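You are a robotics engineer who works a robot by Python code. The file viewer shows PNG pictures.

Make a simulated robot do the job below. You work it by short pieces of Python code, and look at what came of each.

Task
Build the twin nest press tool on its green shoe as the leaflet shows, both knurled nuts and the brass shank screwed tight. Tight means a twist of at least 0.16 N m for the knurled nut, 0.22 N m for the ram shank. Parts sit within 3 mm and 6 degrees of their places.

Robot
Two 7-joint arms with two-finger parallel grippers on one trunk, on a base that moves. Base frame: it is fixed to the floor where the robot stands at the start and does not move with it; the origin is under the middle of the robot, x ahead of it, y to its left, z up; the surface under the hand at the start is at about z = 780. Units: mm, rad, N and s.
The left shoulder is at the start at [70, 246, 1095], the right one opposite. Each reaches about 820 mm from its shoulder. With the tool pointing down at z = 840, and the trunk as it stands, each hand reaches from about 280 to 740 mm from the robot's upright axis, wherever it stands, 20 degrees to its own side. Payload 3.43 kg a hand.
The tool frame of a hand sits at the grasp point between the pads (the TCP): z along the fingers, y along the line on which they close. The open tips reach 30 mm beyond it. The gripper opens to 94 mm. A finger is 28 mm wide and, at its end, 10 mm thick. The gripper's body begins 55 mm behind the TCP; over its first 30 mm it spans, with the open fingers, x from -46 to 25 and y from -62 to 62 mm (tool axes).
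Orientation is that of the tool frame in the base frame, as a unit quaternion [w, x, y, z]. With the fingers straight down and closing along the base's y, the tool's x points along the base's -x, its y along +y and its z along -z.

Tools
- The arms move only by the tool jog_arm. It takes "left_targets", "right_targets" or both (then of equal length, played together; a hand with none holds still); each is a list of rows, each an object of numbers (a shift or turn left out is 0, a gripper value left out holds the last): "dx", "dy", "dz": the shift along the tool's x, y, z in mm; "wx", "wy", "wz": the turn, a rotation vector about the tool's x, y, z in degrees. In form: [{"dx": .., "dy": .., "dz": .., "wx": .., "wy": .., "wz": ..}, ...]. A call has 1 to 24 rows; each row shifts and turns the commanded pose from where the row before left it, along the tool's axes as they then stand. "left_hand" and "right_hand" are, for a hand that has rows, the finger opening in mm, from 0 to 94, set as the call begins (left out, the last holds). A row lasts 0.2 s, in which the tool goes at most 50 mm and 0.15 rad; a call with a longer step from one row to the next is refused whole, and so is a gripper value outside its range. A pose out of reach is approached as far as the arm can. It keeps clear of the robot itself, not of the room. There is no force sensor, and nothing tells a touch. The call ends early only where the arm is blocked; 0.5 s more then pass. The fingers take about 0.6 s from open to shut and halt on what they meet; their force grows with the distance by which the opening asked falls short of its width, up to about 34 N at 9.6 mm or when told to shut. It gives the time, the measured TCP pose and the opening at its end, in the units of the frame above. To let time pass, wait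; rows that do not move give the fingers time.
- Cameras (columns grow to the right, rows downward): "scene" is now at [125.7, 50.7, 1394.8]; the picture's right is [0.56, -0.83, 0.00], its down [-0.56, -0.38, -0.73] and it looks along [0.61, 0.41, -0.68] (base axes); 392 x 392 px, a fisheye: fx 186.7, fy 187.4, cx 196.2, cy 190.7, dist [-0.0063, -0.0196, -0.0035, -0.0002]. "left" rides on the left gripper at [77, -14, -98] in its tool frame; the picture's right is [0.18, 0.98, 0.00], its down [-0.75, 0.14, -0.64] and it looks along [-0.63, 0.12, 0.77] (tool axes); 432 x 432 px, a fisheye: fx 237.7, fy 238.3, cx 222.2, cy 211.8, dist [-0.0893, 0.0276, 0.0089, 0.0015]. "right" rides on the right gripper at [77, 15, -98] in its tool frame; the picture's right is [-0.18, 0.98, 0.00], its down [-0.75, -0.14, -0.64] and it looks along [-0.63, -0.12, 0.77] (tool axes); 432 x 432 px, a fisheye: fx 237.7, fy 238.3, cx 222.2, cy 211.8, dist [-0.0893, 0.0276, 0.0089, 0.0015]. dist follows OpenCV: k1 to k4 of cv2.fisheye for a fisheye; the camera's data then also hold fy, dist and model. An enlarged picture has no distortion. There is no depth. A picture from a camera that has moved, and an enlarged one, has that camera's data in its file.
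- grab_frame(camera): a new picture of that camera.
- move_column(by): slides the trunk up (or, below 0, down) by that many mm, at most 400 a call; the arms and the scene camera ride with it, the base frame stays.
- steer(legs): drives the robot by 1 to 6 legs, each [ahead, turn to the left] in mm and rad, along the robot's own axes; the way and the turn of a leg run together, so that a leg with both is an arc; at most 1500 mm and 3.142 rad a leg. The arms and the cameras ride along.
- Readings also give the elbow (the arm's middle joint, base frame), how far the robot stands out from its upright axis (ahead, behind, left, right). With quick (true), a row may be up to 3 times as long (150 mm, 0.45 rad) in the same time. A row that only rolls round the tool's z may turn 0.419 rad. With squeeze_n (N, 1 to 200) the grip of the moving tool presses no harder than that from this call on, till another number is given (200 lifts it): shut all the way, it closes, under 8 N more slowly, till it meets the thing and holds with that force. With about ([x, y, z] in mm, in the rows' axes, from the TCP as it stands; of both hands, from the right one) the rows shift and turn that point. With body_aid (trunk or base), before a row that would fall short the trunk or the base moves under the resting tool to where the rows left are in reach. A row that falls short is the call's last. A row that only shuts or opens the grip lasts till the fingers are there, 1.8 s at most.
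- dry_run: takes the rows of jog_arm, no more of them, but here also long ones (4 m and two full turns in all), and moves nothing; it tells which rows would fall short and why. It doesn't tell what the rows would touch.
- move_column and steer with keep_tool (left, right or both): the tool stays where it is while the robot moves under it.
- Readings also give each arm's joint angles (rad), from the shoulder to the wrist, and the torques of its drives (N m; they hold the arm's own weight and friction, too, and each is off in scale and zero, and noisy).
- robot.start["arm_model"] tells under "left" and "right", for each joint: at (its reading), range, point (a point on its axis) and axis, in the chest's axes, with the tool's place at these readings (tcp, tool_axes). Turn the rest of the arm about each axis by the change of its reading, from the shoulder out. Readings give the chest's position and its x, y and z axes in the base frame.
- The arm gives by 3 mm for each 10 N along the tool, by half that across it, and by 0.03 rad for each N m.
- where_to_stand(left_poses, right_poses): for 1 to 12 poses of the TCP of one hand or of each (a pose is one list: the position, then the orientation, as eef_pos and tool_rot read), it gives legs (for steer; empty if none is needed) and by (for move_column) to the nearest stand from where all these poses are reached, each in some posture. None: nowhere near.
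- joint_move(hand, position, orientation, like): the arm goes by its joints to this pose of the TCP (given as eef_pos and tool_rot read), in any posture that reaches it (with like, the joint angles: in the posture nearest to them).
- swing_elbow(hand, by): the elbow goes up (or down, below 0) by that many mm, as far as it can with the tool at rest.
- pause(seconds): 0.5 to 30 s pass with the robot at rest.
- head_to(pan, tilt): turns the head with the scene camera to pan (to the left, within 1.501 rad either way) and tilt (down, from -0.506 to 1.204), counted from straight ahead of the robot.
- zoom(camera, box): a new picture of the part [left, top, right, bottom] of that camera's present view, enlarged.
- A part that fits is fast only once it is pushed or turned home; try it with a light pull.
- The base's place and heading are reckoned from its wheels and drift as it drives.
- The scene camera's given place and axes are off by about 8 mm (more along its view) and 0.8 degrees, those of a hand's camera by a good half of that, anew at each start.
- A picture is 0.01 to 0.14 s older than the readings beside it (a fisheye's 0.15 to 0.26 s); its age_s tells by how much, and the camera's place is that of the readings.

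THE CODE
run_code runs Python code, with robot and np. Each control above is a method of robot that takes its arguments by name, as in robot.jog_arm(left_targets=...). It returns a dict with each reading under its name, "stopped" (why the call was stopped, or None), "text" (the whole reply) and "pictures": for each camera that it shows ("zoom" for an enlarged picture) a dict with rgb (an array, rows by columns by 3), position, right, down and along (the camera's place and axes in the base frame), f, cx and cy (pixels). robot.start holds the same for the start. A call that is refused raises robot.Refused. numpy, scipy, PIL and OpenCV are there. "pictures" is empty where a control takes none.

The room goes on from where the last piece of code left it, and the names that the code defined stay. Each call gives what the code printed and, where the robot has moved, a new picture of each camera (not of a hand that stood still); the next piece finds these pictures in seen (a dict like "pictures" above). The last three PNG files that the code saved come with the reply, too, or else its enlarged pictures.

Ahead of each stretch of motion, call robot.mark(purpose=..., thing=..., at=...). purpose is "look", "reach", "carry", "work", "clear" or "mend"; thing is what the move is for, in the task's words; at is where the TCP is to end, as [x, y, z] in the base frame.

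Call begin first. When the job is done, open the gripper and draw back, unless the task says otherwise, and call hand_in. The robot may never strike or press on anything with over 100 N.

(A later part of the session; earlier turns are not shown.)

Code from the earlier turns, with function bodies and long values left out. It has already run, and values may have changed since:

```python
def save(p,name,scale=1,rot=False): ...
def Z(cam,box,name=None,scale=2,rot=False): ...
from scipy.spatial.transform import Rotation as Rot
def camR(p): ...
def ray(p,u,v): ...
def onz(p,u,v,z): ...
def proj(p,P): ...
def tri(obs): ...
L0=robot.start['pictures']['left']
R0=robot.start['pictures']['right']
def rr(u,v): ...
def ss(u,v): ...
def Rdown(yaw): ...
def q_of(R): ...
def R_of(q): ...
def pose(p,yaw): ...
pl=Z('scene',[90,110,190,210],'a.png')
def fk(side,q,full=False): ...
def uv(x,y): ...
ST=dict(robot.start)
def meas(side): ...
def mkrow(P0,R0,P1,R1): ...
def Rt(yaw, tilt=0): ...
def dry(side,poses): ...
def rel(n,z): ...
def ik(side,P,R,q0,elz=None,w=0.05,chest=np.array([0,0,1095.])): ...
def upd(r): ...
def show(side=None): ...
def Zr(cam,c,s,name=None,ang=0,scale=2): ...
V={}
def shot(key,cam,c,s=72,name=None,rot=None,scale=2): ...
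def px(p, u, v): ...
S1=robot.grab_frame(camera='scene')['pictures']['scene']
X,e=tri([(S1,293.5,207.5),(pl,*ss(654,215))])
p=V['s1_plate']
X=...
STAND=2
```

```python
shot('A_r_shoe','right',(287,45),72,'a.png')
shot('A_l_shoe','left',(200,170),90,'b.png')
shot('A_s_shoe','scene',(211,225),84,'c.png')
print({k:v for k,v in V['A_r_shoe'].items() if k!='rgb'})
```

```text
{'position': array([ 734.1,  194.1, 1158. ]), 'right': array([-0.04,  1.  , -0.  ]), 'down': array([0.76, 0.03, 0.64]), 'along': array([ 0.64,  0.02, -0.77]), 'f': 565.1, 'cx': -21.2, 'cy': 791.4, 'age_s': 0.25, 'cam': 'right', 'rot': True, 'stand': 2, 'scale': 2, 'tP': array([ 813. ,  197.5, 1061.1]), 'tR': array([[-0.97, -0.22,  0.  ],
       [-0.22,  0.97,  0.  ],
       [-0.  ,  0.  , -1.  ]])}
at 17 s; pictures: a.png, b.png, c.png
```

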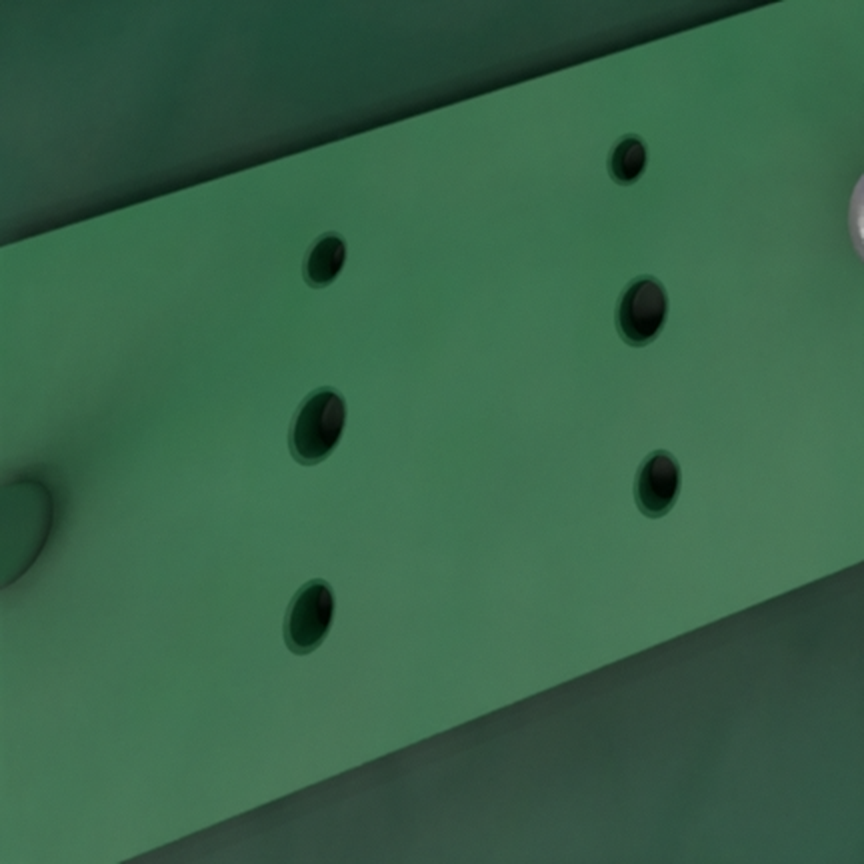

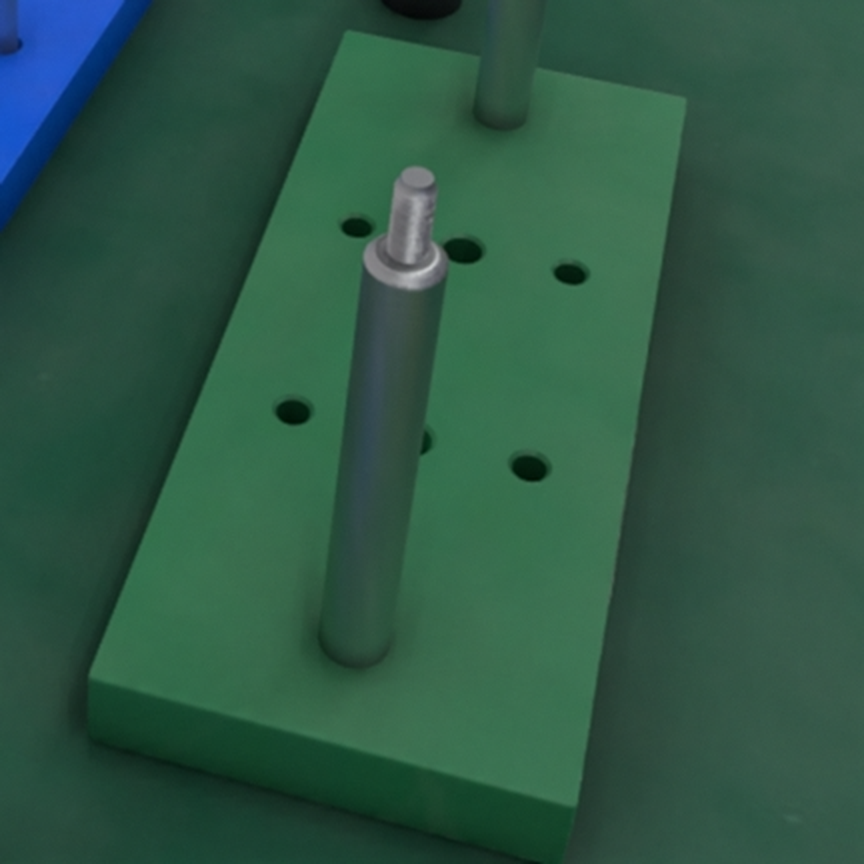

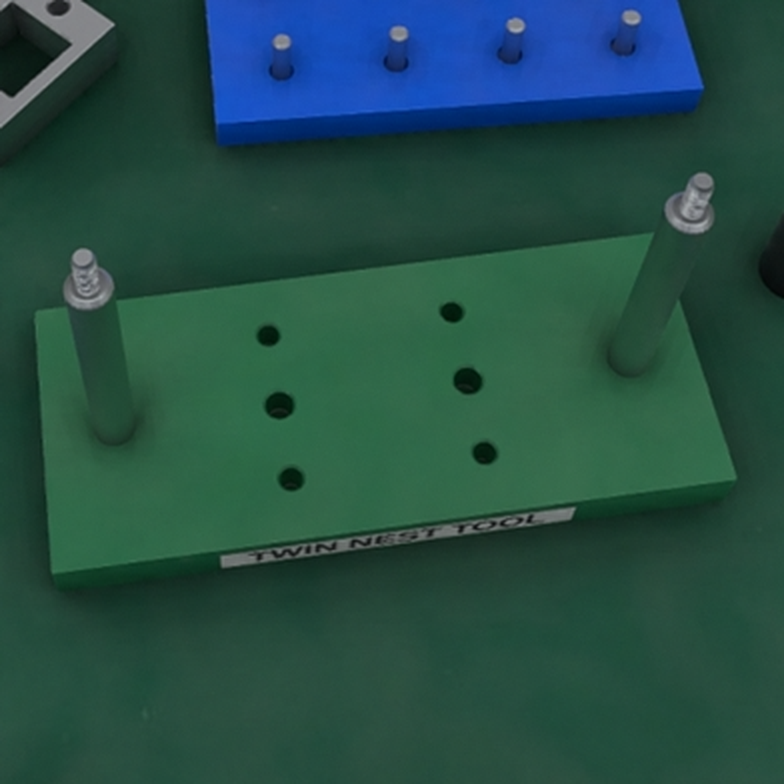

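```python
shot('A_r_tray','right',(268,155),120,'a.png')
shot('A_l_tray','left',(256,203),72,'b.png')
shot('A_s_tray','scene',(218,182),65,'c.png')
shot('A_r_tray1','right',(240,160),72)
shot('A_r_tray2','right',(298,150),72)
shot('A_r_postR','right',(222,55),72)
shot('A_r_postL','right',(365,42),72)
shot('A_r_sleeve','right',(176,90),72)
shot('A_r_nest2','right',(178,198),72)
shot('A_r_shank','right',(228,212),72)
shot('A_r_nest1','right',(367,134),72)
```

```text
at 17 s; pictures: a.png, b.png, c.png
```

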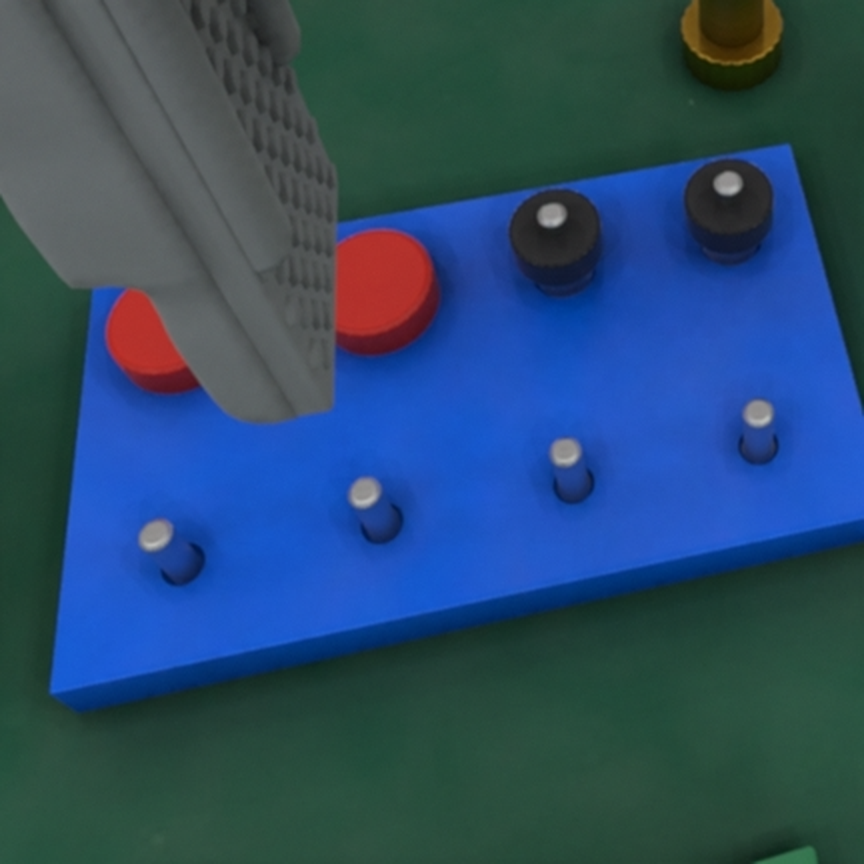

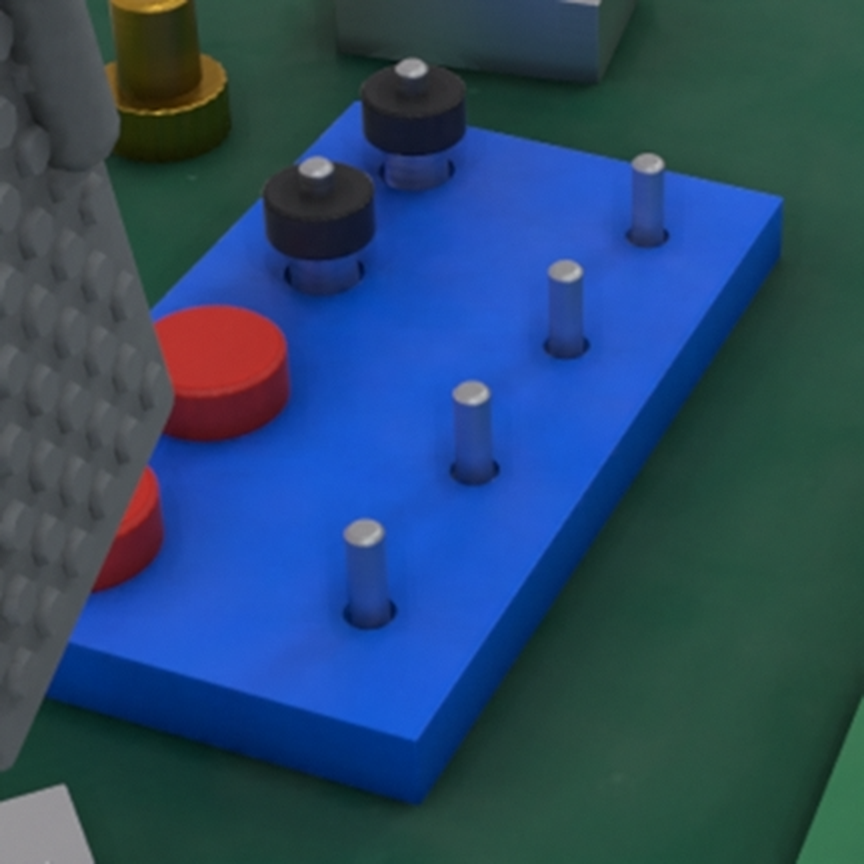

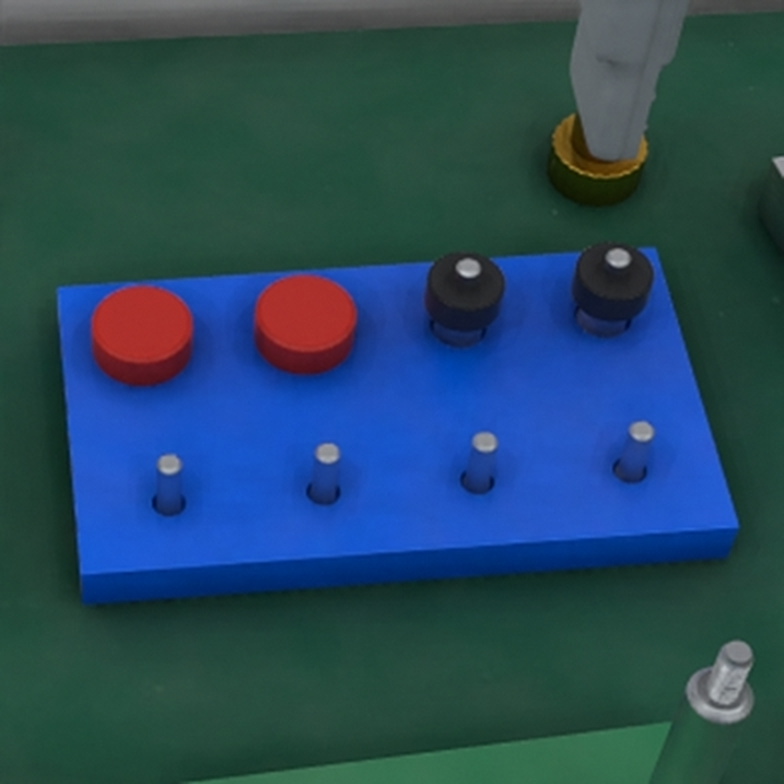

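```python
OBS=[]
def ob(key,**pts):
    global OBS
    for n,(u,v) in pts.items():
        OBS=[o for o in OBS if not(o[0]==key and o[1]==n)]
        OBS.append((key,n,u,v))
ob('A_r_shoe',LF=(325,260),LC=(318,425),LN=(309,616),RF=(627,159),RC=(642,311),RN=(657,483))
ob('A_l_shoe',RF=(357,226),RC=(463,250),RN=(570,273),LF=(293,411),LN=(530,467),PL=(417,177),sFL=(90,673),sNL=(578,806),sFR=(346,30),sNR=(686,99))
ob('A_s_shoe',LF=(268,335),LC=(279,405),LN=(291,478),RF=(451,312),RC=(468,380),RN=(484,453),PL=(83,258),PR=(701,182),sFL=(35,311),sNL=(52,573),sNR=(736,479))
ob('A_r_tray',D1=(155,534),D2=(365,491),D3=(565,451),D4=(758,412),U1=(551,214),U2=(728,182),tNL=(50,692),tFR=(790,144),T1=(182,563),T2=(381,522),T3=(574,484),T4=(758,446))
ob('A_l_tray',D1=(364,531),D2=(471,391),D3=(565,270),D4=(648,162),U1=(316,166),U2=(411,68),tNL=(417,740),tNR=(783,198),tFR=(356,101),T1=(371,611),T2=(475,469),T3=(567,345),T4=(647,235))
ob('A_s_tray',D1=(169,463),D2=(327,452),D3=(484,441),D4=(641,430),U1=(467,267),U2=(618,258),tFL=(57,287),tFR=(655,248),tNL=(81,574),tNR=(738,525),T1=(169,503),T2=(323,492),T3=(478,480),T4=(630,469))
ob('s1_tray',D1=(107,388),D2=(287,433),D3=(476,480),D4=(674,527),U1=(477,247),U2=(656,286),tFL=(27,117),tFR=(663,251),tNR=(772,677),T1=(94,409),T2=(264,452),T3=(443,496),T4=(631,542))
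save(V['s1_shoe'],'a.png',2,True);save(V['A_r_postR'],'b.png',2,True);save(V['A_r_postL'],'c.png',2,True)
```

```text
at 17 s; pictures: a.png, b.png, c.png
```

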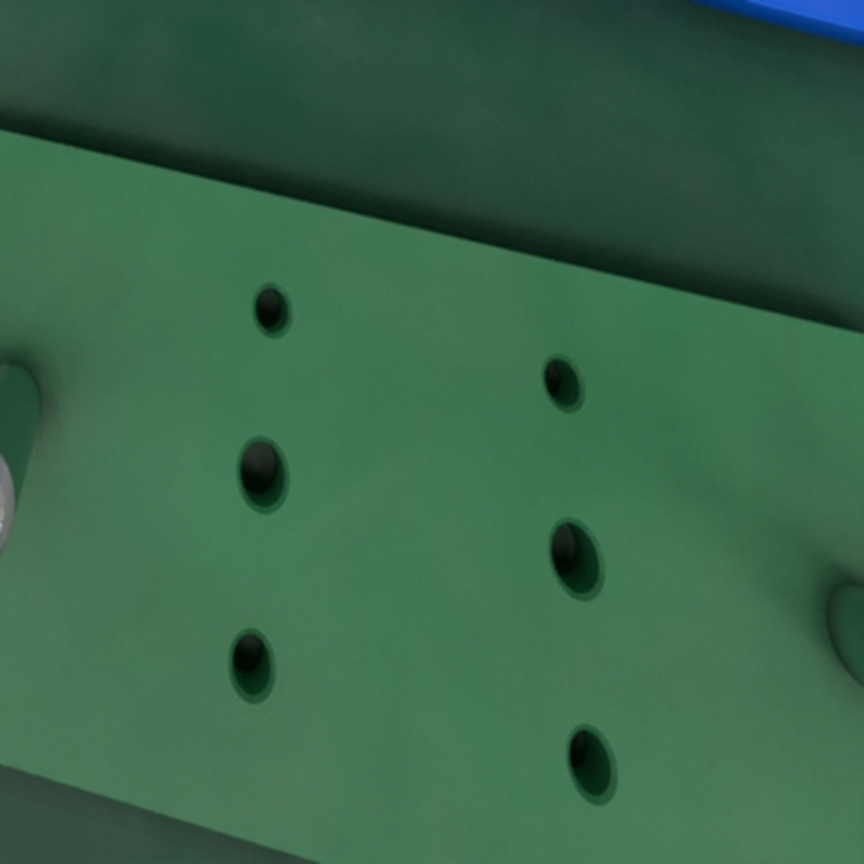

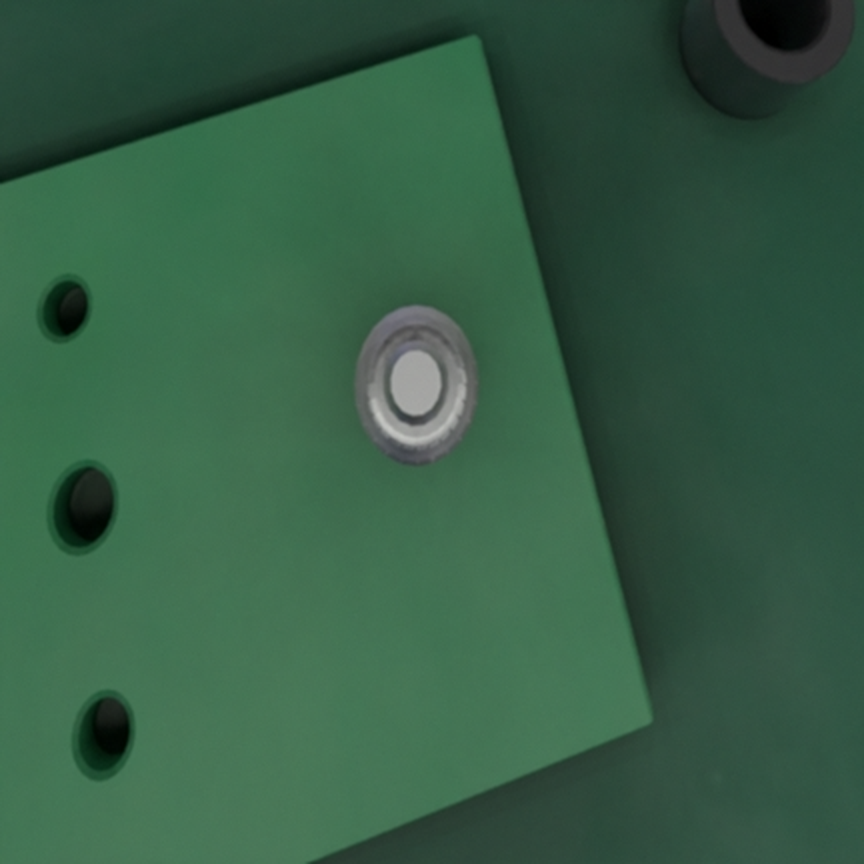

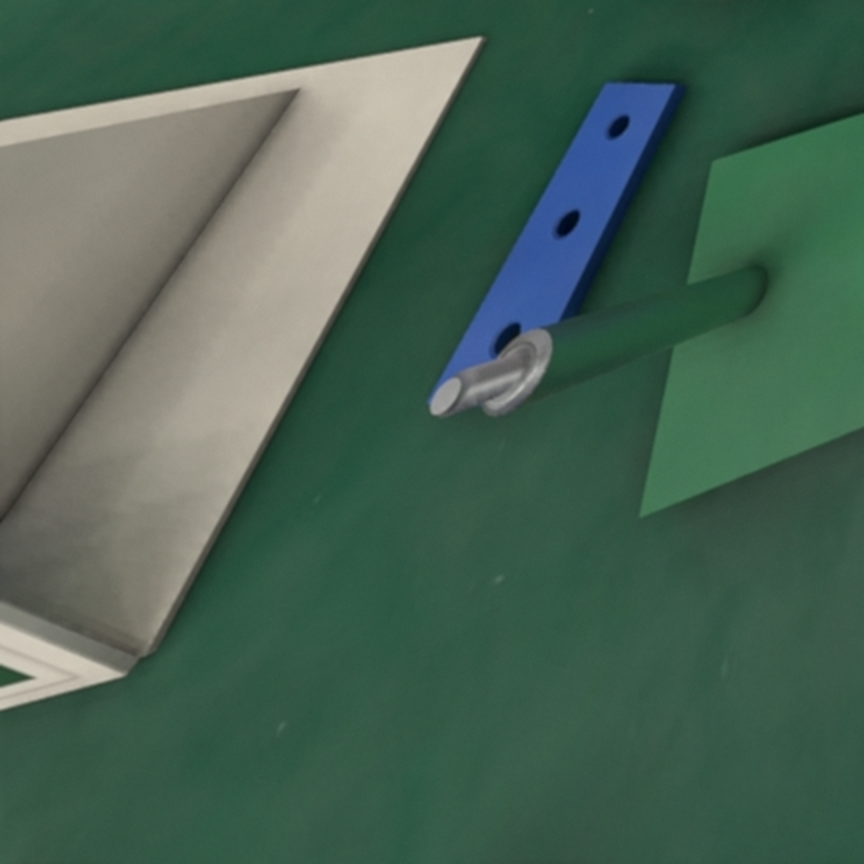

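```python
ob('s1_shoe',LF=(272,310),LC=(263,474),LN=(252,665),RF=(564,383),RC=(577,558),RN=(592,764))
ob('A_r_postR',RF=(64,308),RC=(83,507),RN=(103,735),PR=(415,383),PRs=(417,385),sFR=(480,35),sNR=(653,720))
ob('A_r_postL',PL=(446,397),sFL=(711,160),sNL=(640,517))
ob('A_s_shoe',PRs=(690,213),PLs=(89,288))
ob('A_l_shoe',PLs=(405,265))
ob('A_r_postL',PLs=(518,372))
LEVEL=[['LF','LC','LN','RF','RC','RN','sFL','sNL','sFR','sNR'],['tFL','tFR','tNL','tNR','T1','T2','T3','T4'],['PL','PR'],['PLs','PRs'],['D1','D2','D3','D4'],['U1','U2']]
PLUMB=[['PL','PLs'],['PR','PRs']]
CAL={c:np.zeros(6) for c in('left','right','scene')}
PT={};STT={2:np.zeros(3)};PN={}
SIGP=0.25;SIGR=0.0012
def pid(p): return (p['cam'],p['stand'])+tuple(np.round(p['position'],1))+tuple(np.round(p['along'],4))
def camray(p,u,v):
    a,b=px(p,u,v); d=np.array([(a-p['cx'])/p['f'],(b-p['cy'])/p['f'],1.]); return d/np.linalg.norm(d)
def truecam(p,noise=True):
    c=CAL[p['cam']];R=camR(p);o=np.array(p['position'],float)
    o=o+R@c[:3];R=R@Rot.from_rotvec(c[3:]).as_matrix()
    n=PN.get(pid(p)) if noise else None
    if n is not None:
        o=o+n[:3];R=Rot.from_rotvec(n[3:]).as_matrix()@R
    s=STT.get(p['stand'],np.zeros(3));Rz=Rot.from_rotvec([0,0,s[2]]).as_matrix();c0=np.array([700.,280,0])
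    return Rz@(o-c0)+c0+[s[0],s[1],0],Rz@R
def wray(key,u,v):
    p=V[key];o,R=truecam(p);return o,R@camray(p,u,v)
def wz(key,u,v,z):
    o,d=wray(key,u,v);return o+d*(z-o[2])/d[2]
def wproj(key,X):
    p=V[key];o,R=truecam(p);c=(np.atleast_2d(X)-o)@R
    a=p['cx']+p['f']*c[:,0]/c[:,2];b=p['cy']+p['f']*c[:,1]/c[:,2]
    n,m=p['rgb'].shape[:2];s=p['scale']
    if p['rot']: a=m-1-a;b=n-1-b
    return np.squeeze(np.c_[(a+.5)*s-.5,(b+.5)*s-.5])
def wtri(obs):
    A=np.zeros((3,3));b=np.zeros(3);rs=[wray(*o) for o in obs]
    for o,d in rs:
        M=np.eye(3)-np.outer(d,d);A+=M;b+=M@o
    X=np.linalg.solve(A+1e-9*np.eye(3),b)
    return X,np.array([np.linalg.norm(np.cross(d,X-o)) for o,d in rs])
TOOLOBS=[]  # (key,u,v,axis,value,sigma): extra constraints
EXTRA=[]
def BA(verbose=True):
    cnt={}
    for k,n,u,v in OBS: cnt.setdefault(n,set()).add(pid(V[k]))
    names=[n for n in cnt if len(cnt[n])>1 or any(n in g for g in LEVEL)]
    ob_=[o for o in OBS if o[1] in names]
    for n in names:
        if n not in PT:
            oo=[(k,u,v) for k,m,u,v in ob_ if m==n]
            PT[n]=wtri(oo)[0] if len(cnt[n])>1 else wz(*oo[0],810)
    cams=['left','right','scene'];pids=sorted({pid(V[o[0]]) for o in ob_});stands=sorted({V[o[0]]['stand'] for o in ob_})
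    ci=np.array([cams.index(V[o[0]]['cam']) for o in ob_]);pi=np.array([pids.index(pid(V[o[0]])) for o in ob_]);si=np.array([stands.index(V[o[0]]['stand']) for o in ob_]);ni=np.array([names.index(o[1]) for o in ob_])
    R0=np.array([camR(V[o[0]]) for o in ob_]);O0=np.array([V[o[0]]['position'] for o in ob_],float);D=np.array([camray(V[o[0]],o[2],o[3]) for o in ob_])
    sg=np.array([0.0009 if V[o[0]]['cam']!='scene' else 0.0012 for o in ob_])
    x0=np.concatenate([CAL[c] for c in cams]+[PN.get(p,np.zeros(6)) for p in pids]+[STT.get(s,np.zeros(3)) for s in stands]+[PT[n] for n in names])
    a=18;b=a+6*len(pids);c=b+3*len(stands)
    cs=np.array([[4]*3+[.008]*3,[4]*3+[.008]*3,[8]*3+[.014]*3]);ss_=np.array([[1e-3,1e-3,1e-6] if s==2 else [15,15,.03] for s in stands])
    ps=np.array([[SIGP]*3+[SIGR]*3 if p[0]!='scene' else [.8]*3+[.002]*3 for p in pids])
    c0=np.array([700.,280,0])
    def f(x,det=False):
        C=x[:a].reshape(3,6);N=x[a:b].reshape(-1,6);S=x[b:c].reshape(-1,3);X=x[c:].reshape(-1,3)
        o=O0+np.einsum('nij,nj->ni',R0,C[ci,:3])+N[pi,:3]
        d=np.einsum('nij,nj->ni',Rot.from_rotvec(C[:,3:]).as_matrix()[ci],D)
        d=np.einsum('nij,nj->ni',R0,d);d=np.einsum('nij,nj->ni',Rot.from_rotvec(N[:,3:]).as_matrix()[pi],d)
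        Rz=Rot.from_rotvec(np.c_[np.zeros((len(S),2)),S[:,2]]).as_matrix()[si]
        o=np.einsum('nij,nj->ni',Rz,o-c0)+c0+np.c_[S[si,:2],np.zeros(len(si))];d=np.einsum('nij,nj->ni',Rz,d)
        w=X[ni]-o;L=np.linalg.norm(w,axis=1);e=(w/L[:,None]-d)
        if det: return np.linalg.norm(e,axis=1)*L
        r=[(e/sg[:,None]).ravel(),(C/cs).ravel(),(N/ps).ravel(),(S/ss_).ravel()]
        for g in LEVEL:
            z=X[[names.index(n) for n in g if n in names],2]
            if len(z)>1: r.append((z-z.mean())/0.1)
        for g in PLUMB:
            z=X[[names.index(n) for n in g if n in names],:2]
            if len(z)>1: r.append(((z-z.mean(0))/0.05).ravel())
        for fn in EXTRA: r.append(np.atleast_1d(fn(dict(zip(cams,C)),dict(zip(names,X)))))
        return np.concatenate(r)
    x=x0.copy();sc=np.concatenate([cs.ravel(),ps.ravel(),ss_.ravel(),np.ones(3*len(names))])
    for it in range(6):
        r=f(x);J=np.empty((len(r),len(x)))
        for j in range(len(x)):
            y=x.copy();y[j]+=sc[j]*1e-3;J[:,j]=(f(y)-r)/1e-3
        w=1/np.sqrt(np.maximum(1,np.abs(r)/2.5));Jw=J*w[:,None]
        H=Jw.T@Jw+1e-6*np.eye(len(x));dx=-np.linalg.solve(H,Jw.T@(r*w));x=x+dx*sc
        if np.abs(dx).max()<0.02: break
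    sd=np.sqrt(np.diag(np.linalg.inv(H)))*sc
    for i,cn in enumerate(cams): CAL[cn]=x[6*i:6*i+6]
    for i,p in enumerate(pids): PN[p]=x[a+6*i:a+6*i+6]
    for i,s in enumerate(stands): STT[s]=x[b+3*i:b+3*i+3]
    global SD
    SD={}
    for i,n in enumerate(names): PT[n]=x[c+3*i:c+3*i+3];SD[n]=sd[c+3*i:c+3*i+3]
    e=f(x,True)
    if verbose:
        for i,cn in enumerate(cams): print(cn,CAL[cn][:3],np.degrees(CAL[cn][3:]),'sd',sd[6*i:6*i+3],np.degrees(sd[6*i+3:6*i+6]))
        print('rms mm',np.sqrt((e**2).mean()),'worst',[(ob_[i][0],ob_[i][1],round(e[i],2)) for i in np.argsort(-e)[:5]],'chi2',round((f(x)**2).sum()),'n',2*len(ob_))
        print('pose noise rms',np.sqrt((x[a:b].reshape(-1,6)**2).mean(0))*[1,1,1,1e3,1e3,1e3])
BA()
for n in PT: print(n,PT[n],SD[n])
print(STT)
d=lambda a,b: np.linalg.norm(PT[a]-PT[b])
print(d('LF','LN'),d('RF','RN'),d('LC','RC'),d('PL','PR'),d('sFL','sFR'),d('sFL','sNL'),d('T1','T4')/3)
```

```text
left [ 0.8   1.01 -3.32] [ 0.14  0.02 -0.17] sd [3.04 3.17 3.37] [0.15 0.25 0.22]
right [-2.75 -0.21 -1.59] [ 0.32 -0.21 -0.27] sd [3.56 2.92 2.94] [0.21 0.2  0.22]
scene [-1.55  3.86 15.82] [-0.1  -0.06  0.29] sd [3.35 3.21 3.94] [0.24 0.24 0.26]
rms mm 0.23220688975772688 worst [('A_s_shoe', 'PRs', np.float64(0.72)), ('A_s_tray', 'tNR', np.float64(0.49)), ('A_s_shoe', 'sNL', np.float64(0.48)), ('A_s_tray', 'T3', np.float64(0.48)), ('A_s_shoe', 'PR', np.float64(0.45))] chi2 30 n 198
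pose noise rms [0.03 0.01 0.08 0.14 0.17 0.05]
LF [720.17 327.43 799.93] [3.2  2.89 5.  ]
LC [692.54 318.7  799.93] [3.11 2.9  5.  ]
LN [664.84 310.08 799.94] [3.04 2.92 5.  ]
RF [741.86 258.68 799.95] [3.34 3.19 5.  ]
RC [714.15 249.82 799.93] [3.23 3.22 5.  ]
RN [686.46 241.24 799.94] [3.15 3.25 5.  ]
PL [673.94 378.28 929.21] [2.89 2.74 3.86]
sFL [715.35 418.61 799.96] [3.18 2.78 5.  ]
sNL [616.39 387.2  799.92] [2.96 2.75 5.  ]
sFR [790.38 180.4  799.93] [3.7  3.73 5.  ]
sNR [691.64 149.71 799.93] [3.3  3.88 5.  ]
PR [733.26 191.27 929.2 ] [3.23 3.56 3.86]
D1 [847.14 342.76 817.53] [3.91 3.   4.85]
D2 [859.62 294.2  817.53] [4.03 3.18 4.85]
D3 [871.94 245.78 817.54] [4.16 3.43 4.85]
D4 [884.57 197.28 817.54] [4.31 3.74 4.85]
U1 [936.04 257.21 826.6 ] [4.69 3.49 4.81]
U2 [948.58 208.62 826.59] [4.84 3.78 4.81]
tNL [815.6  365.08 796.55] [3.71 2.93 5.05]
tFR [983.31 191.58 796.56] [5.25 3.97 5.05]
T1 [847.16 342.45 796.57] [3.94 3.01 5.05]
T2 [859.53 294.17 796.57] [4.06 3.18 5.05]
T3 [871.94 245.53 796.57] [4.19 3.44 5.05]
T4 [884.51 197.11 796.58] [4.34 3.75 5.05]
tNR [867.7  162.2  796.57] [4.26 3.99 5.05]
tFL [930.61 394.84 796.57] [4.67 3.13 5.05]
PRs [733.25 191.25 908.68] [3.23 3.57 4.03]
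PLs [673.94 378.29 908.67] [2.89 2.74 4.03]
{2: array([0., 0., 0.]), 1: array([-4.03, -2.37, -0.01])}
57.98667243219706 58.088213020253605 72.18173134798673 196.18709178523372 249.75253252238107 103.81964496114905 50.02194599803568
at 17 s; pictures: none, as the robot has not moved
```

```python
shot('A_s_rh','scene',(262,122),100,'a.png')
shot('A_s_lh','scene',(68,178),100,'b.png')
shot('A_r_self','right',(222,260),330,'c.png')
```

```text
at 17 s; pictures: a.png, b.png, c.png
```

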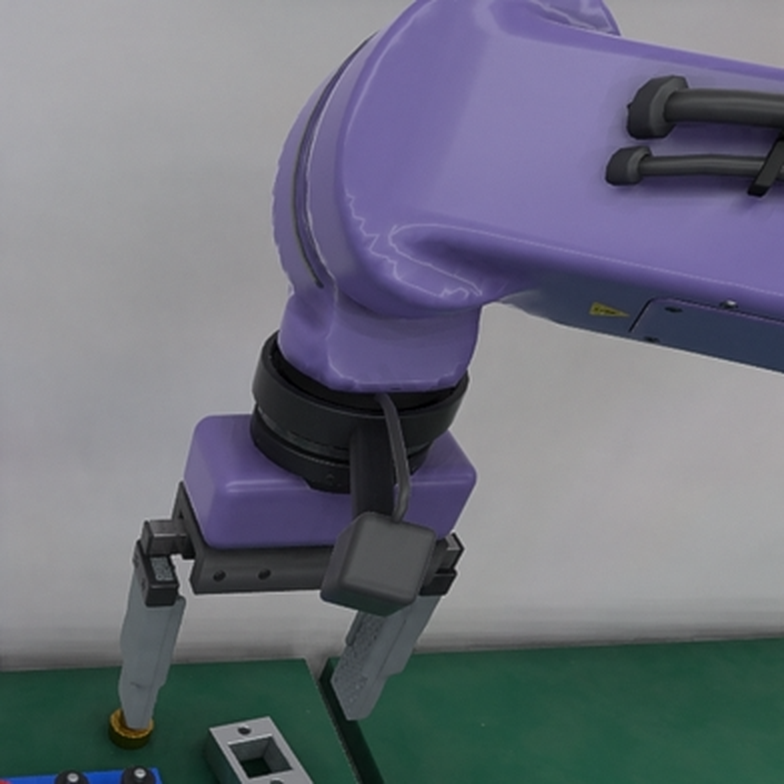

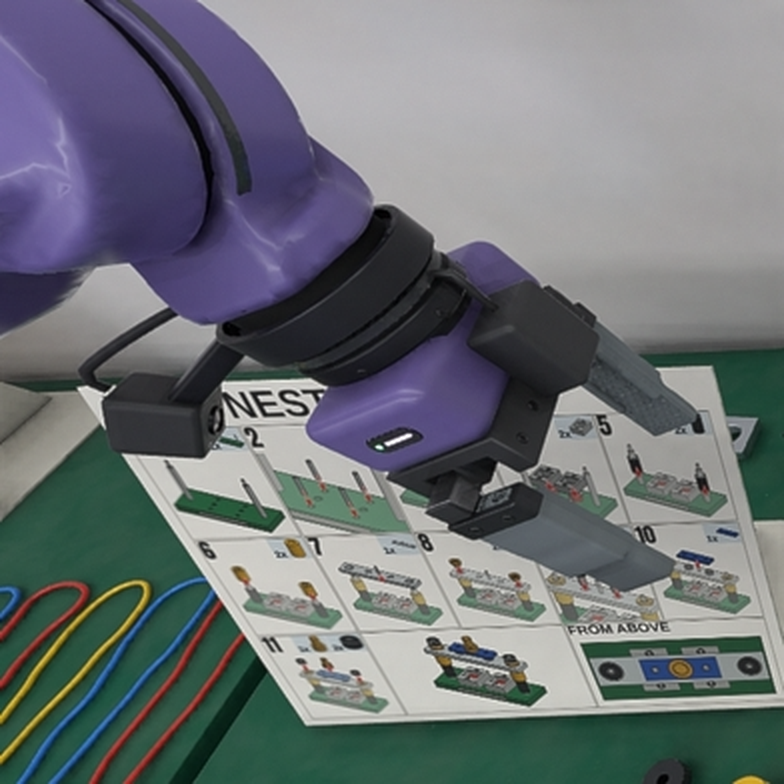

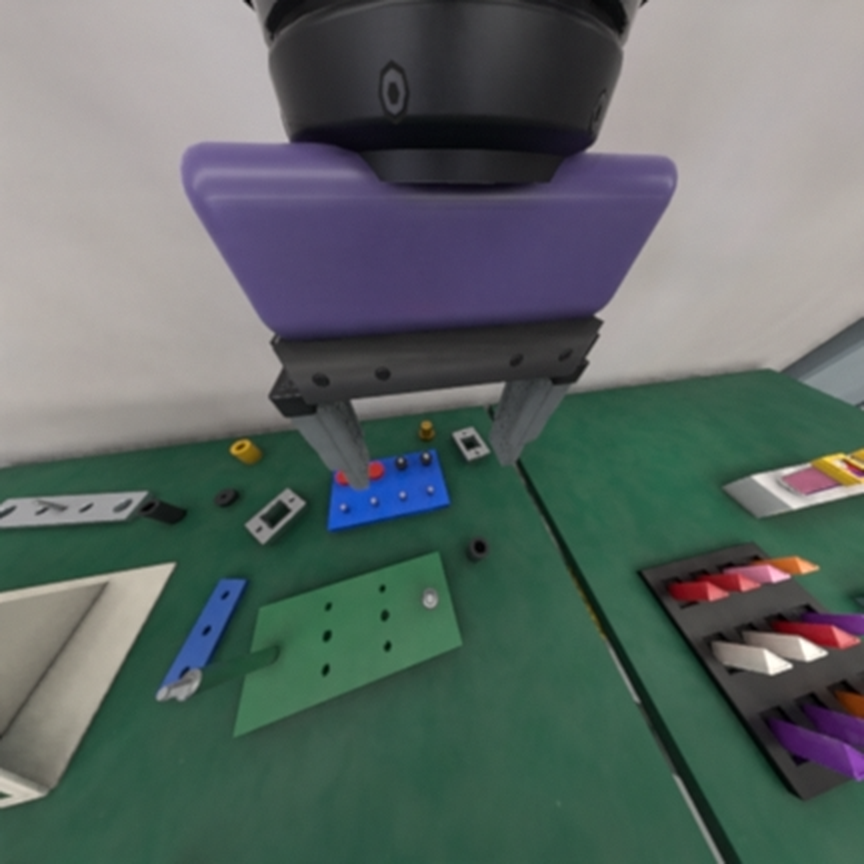

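```python
def mount(cam):
    ps={pid(p):p for p in V.values() if p['cam']==cam}
    Rs=Rot.from_matrix([p['tR'].T@camR(p) for p in ps.values()]).mean().as_matrix()
    o=np.mean([p['tR'].T@(p['position']-p['tP']) for p in ps.values()],0)
    return o,Rs
for c in('left','right'):
    print(c,mount(c))
    for p in {pid(p):p for p in V.values() if p['cam']==c}.values(): print(p['tR'].T@(p['position']-p['tP']))
def tray_(key,u,v):
    p=V[key];o,R=mount(p['cam']);c=CAL[p['cam']]
    return o+R@c[:3],R@Rot.from_rotvec(c[3:]).as_matrix()@camray(p,u,v)
def tpl(key,u,v,ax,val):
    o,d=tray_(key,u,v);return o+d*(val-o[ax])/d[ax]
for n,a in dict(plateL=(305,405),plateR=(572,375),plateLt=(272,342),plateRt=(602,320),purpL=(181,175),purpR=(677,175),purpLb=(268,328),purpRb=(604,305)).items():
    print(n,tpl('A_r_self',*a,0,25),tpl('A_r_self',*a,0,22))
shot('A_r_f1','right',(303,175),72,'a.png');shot('A_r_f2','right',(140,195),72,'b.png')
```

```text
left (array([ 76.17, -13.29, -97.77]), array([[ 0.18, -0.75, -0.63],
       [ 0.98,  0.14,  0.12],
       [ 0.  , -0.64,  0.76]]))
[ 76.17 -13.29 -97.77]
right (array([ 76.74,  14.18, -97.66]), array([[-0.18, -0.75, -0.63],
       [ 0.98, -0.14, -0.12],
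       [ 0.  , -0.64,  0.77]]))
[ 76.01  13.94 -98.28]
[ 77.46  14.41 -97.05]
plateL [ 25.    41.91 -54.55] [ 22.    43.61 -52.07]
plateR [ 25.   -52.36 -54.49] [ 22.   -55.96 -52.  ]
plateLt [ 25.    40.34 -74.81] [ 22.    41.95 -73.47]
plateRt [ 25.   -50.43 -74.  ] [ 22.   -53.92 -72.61]
purpL [ 25.    38.88 -99.63] [ 22.    40.41 -99.68]
purpR [  25.    -46.83 -100.75] [  22.    -50.11 -100.86]
purpLb [ 25.    39.42 -78.01] [ 22.    40.98 -76.84]
purpRb [ 25.   -47.95 -78.14] [ 22.   -51.3  -76.98]
at 17 s; pictures: a.png, b.png
```

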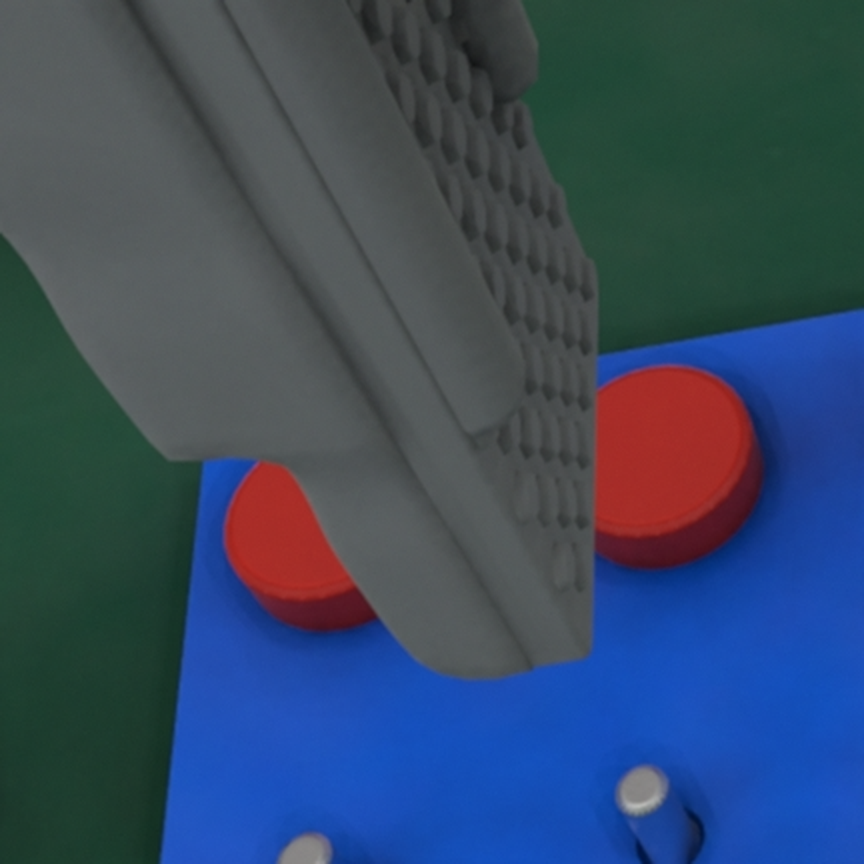

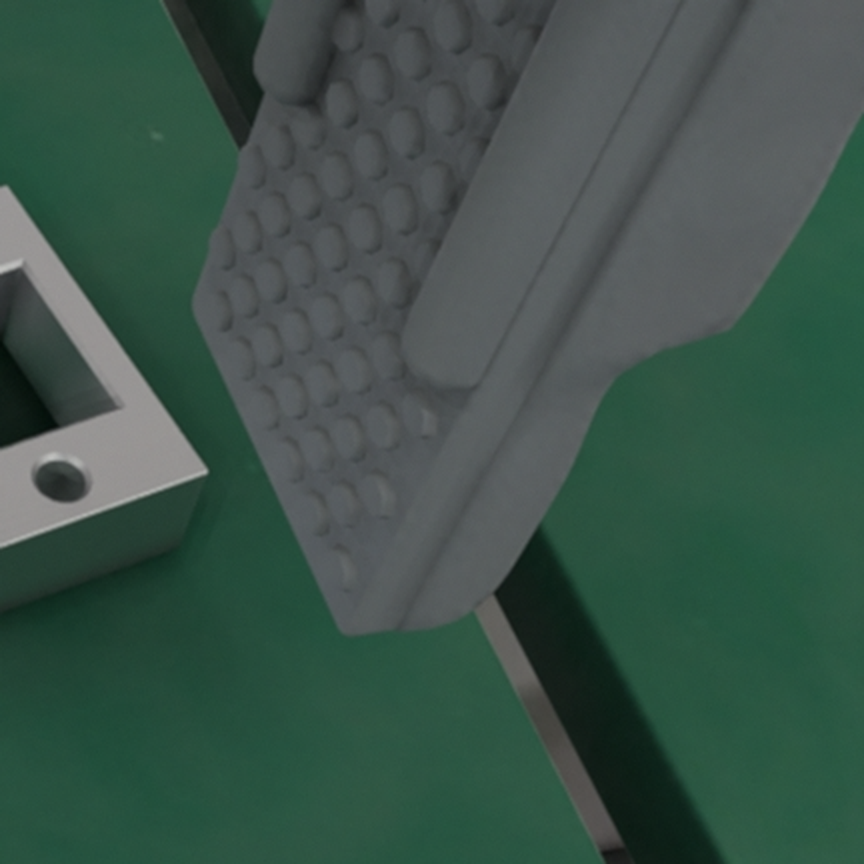

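```python
for k,a,y in [('A_r_f1',(590,657),47),('A_r_f1',(597,263),47),('A_r_f2',(343,634),-47),('A_r_f2',(192,302),-47)]:
    print(tpl(k,*a,1,y),tpl(k,*a,2,30))
shot('A_l_f1','left',(303,195),72,'a.png');shot('A_l_f2','left',(140,175),72,'b.png')
```

```text
[ 3.72 47.   52.44] [14.81 41.76 30.  ]
[-30.37  47.    52.98] [-13.9   41.65  30.  ]
[ 20.58 -47.    17.83] [ 14.55 -53.12  30.  ]
[ -3.82 -47.    17.52] [-12.64 -53.3   30.  ]
at 17 s; pictures: a.png, b.png
```

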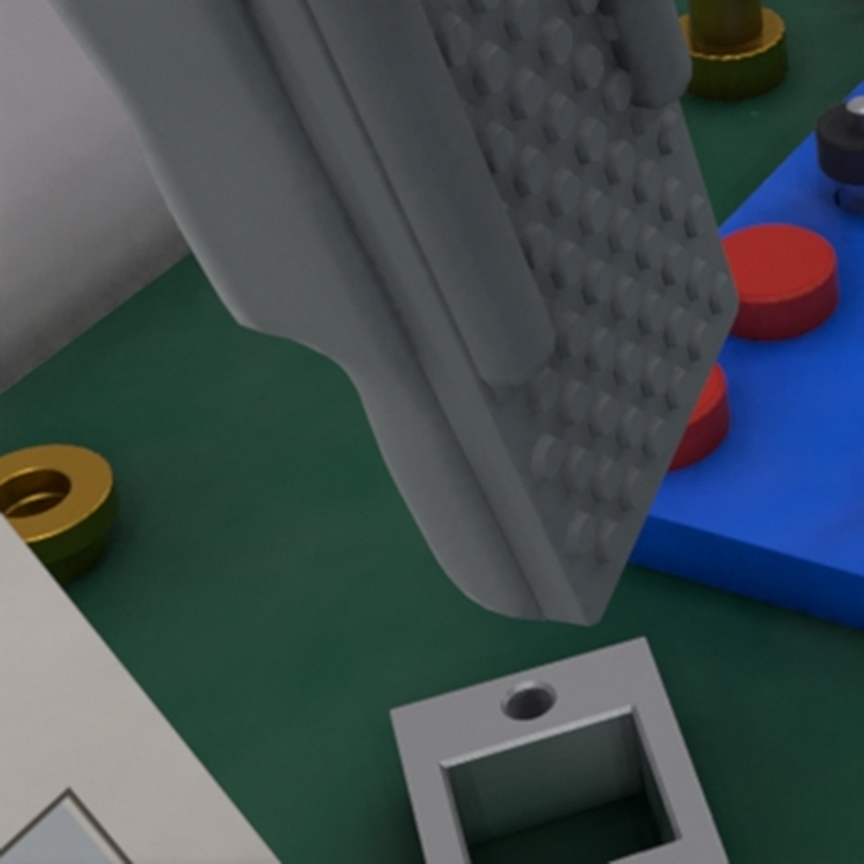

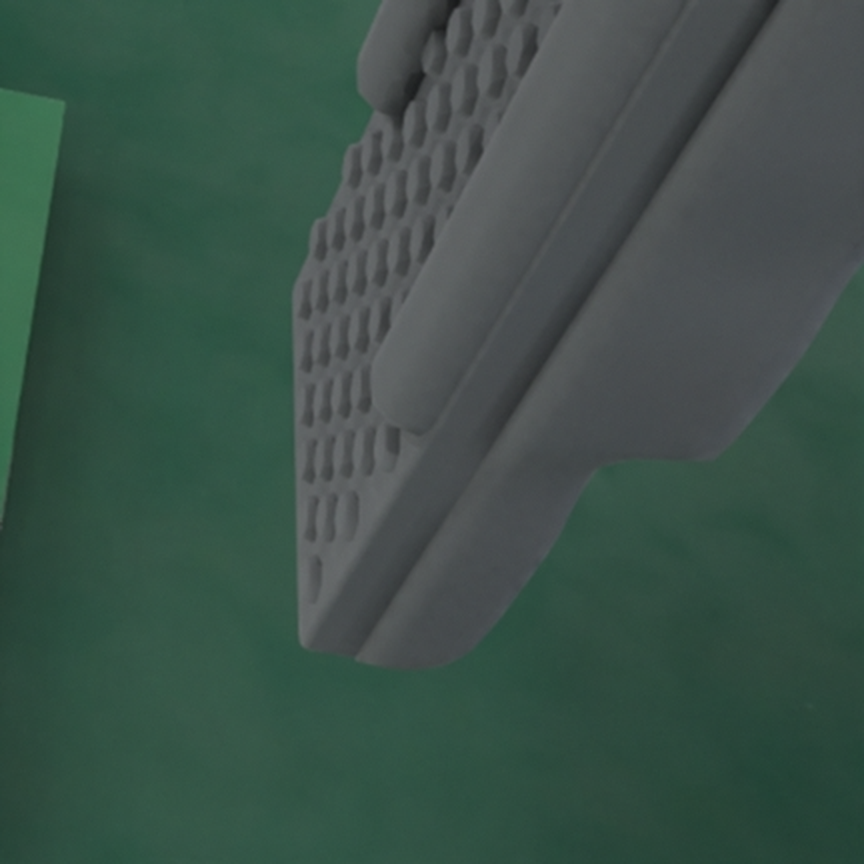

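```python
MO={'right':np.array([76.5,14.3,-97.7]),'left':np.array([76.5,-14.3,-97.7])}
def _mR(sg):
    al=np.array([-76.5,-14.3*sg,97.7]);return al
MR={c:mount(c)[1] for c in MO}
# symmetric average of the mounts from all poses known so far
allp={'right':[(R0,robot.start['right_tool_rot'])],'left':[(L0,robot.start['left_tool_rot'])]}
M=np.diag([1,-1,1.]);Fx=np.diag([-1,1,1.])
Rs=[R_of(q).T@camR(p) for p,q in allp['right']]+[M@R_of(q).T@camR(p)@Fx for p,q in allp['left']]
for p in {pid(p):p for p in V.values() if p['cam']!='scene'}.values():
    Rm=p['tR'].T@camR(p);Rs.append(Rm if p['cam']=='right' else M@Rm@Fx)
Rm=Rot.from_matrix(Rs).mean()
print([np.degrees((Rm.inv()*Rot.from_matrix(r)).as_rotvec()) for r in Rs]);print(Rm.as_matrix()*100)
MR={'right':Rm.as_matrix(),'left':M@Rm.as_matrix()@Fx}
def mount(cam): return MO[cam],MR[cam]
def fixpose(p):
    if p['cam']=='scene' or 'pos_rep' in p: return
    p['pos_rep']=np.array(p['position']);p['R_rep']=camR(p)
    Rt_=Rot.from_matrix([p['tR'],camR(p)@MR[p['cam']].T]).mean().as_matrix()
    p['tR2']=Rt_;p['position']=p['tP']+Rt_@MO[p['cam']];Rc=Rt_@MR[p['cam']]
    p['right'],p['down'],p['along']=Rc.T
for p in V.values(): fixpose(p)
_shot=shot
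def shot(*a,**k):
    p=_shot(*a,**k);fixpose(p);return p
FING={'right':[('A_r_f1',(590,657),1,1),('A_r_f1',(597,263),-1,1),('A_r_f2',(343,634),1,-1),('A_r_f2',(192,302),-1,-1)],
      'left':[('A_l_f1',(597,625),1,1),('A_l_f1',(739,303),-1,1),('A_l_f2',(302,648),1,-1),('A_l_f2',(292,292),-1,-1)]}
FD={c:[camray(V[k],*a) for k,a,sx,sy in FING[c]] for c in FING}
def fing(C,X):
    out=[];hw=[];hy=[]
    for c in FING:
        o=MO[c]+MR[c]@C[c][:3];R=MR[c]@Rot.from_rotvec(C[c][3:]).as_matrix()
        P=np.array([o+R@d*(30-o[2])/(R@d)[2] for d in FD[c]])
        out+=[P[:,0].mean()/0.35,P[:,1].mean()/0.15,(P[0,0]+P[1,0]-P[2,0]-P[3,0])/2/0.4,(P[0,1]-P[1,1]+P[2,1]-P[3,1])/2/0.2]
        hy.append((P[0,1]+P[1,1]-P[2,1]-P[3,1])/4)
        fing.P[c]=P
    out+=[(hy[0]-hy[1])/0.1,(np.mean(hy)-47.4)/0.5]
    return out
fing.P={}
EXTRA[:]=[fing];PN.clear()
BA()
print(fing.P)
for n in ['LF','LC','RC','RN','PL','PR','PLs','D1','D4','T1','U1']: print(n,PT[n],SD[n])
```

```text
[array([0.01, 0.03, 0.13]), array([ 0.12,  0.16, -0.  ]), array([ 0.01, -0.07, -0.13]), array([ 0.02, -0.18, -0.04]), array([-0.15,  0.06,  0.04])]
[[-18.4  -75.33 -63.15]
 [ 98.29 -14.09 -11.83]
 [  0.01 -64.25  76.63]]
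left [ 2.32 -0.42 -6.31] [ 0.08  0.16 -0.38] sd [0.51 0.43 1.31] [0.1  0.15 0.13]
right [ 2.67 -0.59 -1.59] [ 0.4  -0.23 -0.59] sd [0.35 0.6  1.23] [0.19 0.11 0.1 ]
scene [-5.53  2.73 16.54] [-0.18 -0.16  0.05] sd [1.96 2.   2.02] [0.22 0.19 0.17]
rms mm 0.24092658436914435 worst [('A_s_shoe', 'PRs', np.float64(0.79)), ('A_s_shoe', 'sNL', np.float64(0.53)), ('A_s_tray', 'tNR', np.float64(0.49)), ('A_s_tray', 'T3', np.float64(0.47)), ('s1_tray', 'D2', np.float64(0.45))] chi2 39 n 198
pose noise rms [0.03 0.04 0.12 0.11 0.27 0.12]
{'right': array([[ 14.32,  47.34,  30.  ],
       [-14.28,  47.35,  30.  ],
       [ 13.61, -47.34,  30.  ],
       [-13.5 , -47.38,  30.  ]]), 'left': array([[ 13.47,  47.27,  30.  ],
       [-13.64,  47.42,  30.  ],
       [ 13.48, -47.43,  30.  ],
       [-13.39, -47.25,  30.  ]])}
LF [719.56 332.06 800.38] [0.99 0.57 1.1 ]
LC [692.03 323.22 800.39] [1.01 0.59 1.1 ]
RC [713.9  254.55 800.39] [1.04 0.55 1.1 ]
RN [686.28 245.84 800.4 ] [1.06 0.56 1.1 ]
PL [673.29 382.76 929.63] [0.75 0.61 0.95]
PR [733.41 196.39 929.62] [0.83 0.44 0.96]
PLs [673.28 382.77 909.1 ] [0.75 0.61 0.96]
D1 [846.23 347.99 817.84] [1.03 0.58 1.06]
D4 [884.43 202.87 817.86] [1.2  0.64 1.07]
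T1 [846.26 347.64 796.88] [1.09 0.59 1.1 ]
U1 [935.49 263.   826.86] [1.29 0.62 1.16]
at 17 s; pictures: none, as the robot has not moved
```

```python
from scipy.spatial.transform import Slerp
CMD={}
def sync(side): CMD[side]=meas(side)
def plan(P0,R0,wps,v=200.,acc=450.,blend=25.,vend=None):
    Ps=[np.array(P0,float)]+[np.array(w[0],float) for w in wps];Rs=[R0]
    for w in wps: Rs.append(w[1] if len(w)>1 and w[1] is not None else Rs[-1])
    n=len(Ps);sl=Slerp(np.arange(n),Rot.from_matrix(Rs))
    L=[max(np.linalg.norm(Ps[i+1]-Ps[i]),1e-6) for i in range(n-1)]
    pts=[];par=[]
    def lin(t):
        i=min(int(t),n-2);return Ps[i]+(Ps[i+1]-Ps[i])*(t-i)
    t0=0.
    for i in range(1,n):
        if i<n-1:
            b=wps[i-1][2] if len(wps[i-1])>2 else blend
            ba=min(b/L[i-1],0.5 if i>1 else 0.9);bb=min(b/L[i],0.5 if i<n-2 else 0.9);ta=max(i-ba,t0);tb=i+bb
        else: ta=float(i)
        for t in np.linspace(t0,ta,40): pts.append(lin(t));par.append(t)
        if i<n-1:
            A,B,C=lin(ta),Ps[i],lin(tb)
            for s in np.linspace(0,1,30)[1:-1]:
                pts.append((1-s)**2*A+2*s*(1-s)*B+s*s*C);par.append((1-s)**2*ta+2*s*(1-s)*i+s*s*tb)
            t0=tb
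    pts=np.array(pts);par=np.clip(par,0,n-1);rr_=sl(par)
    dth=(rr_[:-1].inv()*rr_[1:]).magnitude();ds=np.maximum(np.maximum(np.linalg.norm(np.diff(pts,axis=0),axis=1),dth*max(v,150)/0.68),1e-9)
    s=np.r_[0,np.cumsum(ds)];S=s[-1]
    vp=min(v,np.sqrt(acc*S));ta=vp/acc;T=2*ta+(S-vp*ta)/vp
    N=max(1,int(np.ceil(T/0.2)));tt=np.arange(1,N+1)/N*T
    ss_=np.where(tt<ta,.5*acc*tt**2,np.where(tt>T-ta,S-.5*acc*(T-tt)**2,.5*vp*ta+vp*(tt-ta)))
    return [(np.array([np.interp(x,s,pts[:,j]) for j in range(3)]),sl(float(np.clip(np.interp(x,s,par),0,n-1))).as_matrix()) for x in ss_]
def rows_of(P,R,poses):
    rows=[]
    for P1,R1 in poses: rows.append(mkrow(P,R,P1,R1));P,R=np.array(P1,float),R1
    return rows
def play(side,poses,hand=None,check=False,**kw):
    if check:
        r=robot.dry_run(**{side+'_targets':rows_of(*CMD[side],poses[:24])})
        if 'every row' not in r['text']: raise RuntimeError(r['text'])
    for i in range(0,len(poses),24):
        a={side+'_targets':rows_of(*CMD[side],poses[i:i+24])}
        if hand is not None: a[side+'_hand']=float(hand)
        r=upd(robot.jog_arm(**a,**kw));CMD[side]=(np.array(poses[i:i+24][-1][0],float),poses[i:i+24][-1][1])
        if r.get('stopped'): print(r['text']);raise RuntimeError('stopped')
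    return r
def go(side,wps,hand=None,free=True,check=True,v=200.,acc=450.,blend=25.,**kw):
    if free: sync(side)
    poses=plan(*CMD[side],wps,v,acc,blend)
    r=play(side,poses,hand,check,**kw);err(side,len(poses));return r
def err(side,n=None):
    P,R=meas(side);Pc,Rc=CMD[side]
    print(side,'rows',n,'at',P,'meas-cmd',P-Pc,'rot',np.degrees(Rot.from_matrix(R@Rc.T).as_rotvec()),'w',ST[side+'_width'],'t',ST['t'])
def grip(side,w,**kw):
    r=upd(robot.jog_arm(**{side+'_targets':[dict(dx=0.)],side+'_hand':float(w)},**kw));err(side);return r
def mark(purpose,thing,at): robot.mark(purpose=purpose,thing=thing,at=[round(float(a),1) for a in at])
def fullpix(cam,X):
    g=robot.grab_frame(camera=cam)['pictures'][cam]
    q=dict(g);q.update(cam=cam,stand=STAND)
    o,R=truecam(q,False);q['position']=o;q['right'],q['down'],q['along']=R.T
    return [proj(q,x) for x in np.atleast_2d(X)]
def look(key,cam,X,name=None,s=72,marks=None):
    c=fullpix(cam,X);c=np.mean(c,0);n=392 if cam=='scene' else 432
    c=np.clip(c,s/2,n-s/2)
    p=shot(key,cam,c,s,name)
    if marks:
        for m in marks: print(key,m,wproj(key,PT[m]))
    return p
YS=17.8;RS=Rt(YS)
P=np.r_[PT['D4'][:2],866.]
mark('reach','dowel pin',np.r_[P[:2],836])
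go('right',[(P+[0,0,40],RS,40),(P,RS)],hand=30)
show('right')
look('B_r_d4','right',PT['D4'],'a.png',72,['D4','T4'])
look('B_r_d3','right',[PT['D3'],PT['D2']],'b.png',110,['D3','D2'])
look('B_r_sh','right',[PT['tNL']],'c.png',72,['tNL'])
```

```text
right rows 8 at [886.5 201.2 864.9] meas-cmd [ 2.07 -1.67 -1.1 ] rot [-0.34 -0.05  0.03] w 30.3 t 18.8
right [886.5 201.2 864.9] yaw 17.83 tilt -0.05 roll -0.34 w 30.3 q [ 1.83  0.67  1.12  1.6  -0.93 -1.53  1.22] elb [707.0, -69.8, 1143.6]
t 18.8 base [319.6, 259.8, 0.225] chest [316.0, 259.3, 1095.0]
B_r_d4 D4 [423.97 426.82]
B_r_d4 T4 [423.18 578.73]
B_r_d3 D3 [713.54 345.79]
B_r_d3 D2 [308.59 388.17]
B_r_sh tNL [374.12 394.04]
at 19 s; pictures: scene, right, a.png, b.png, c.png
```

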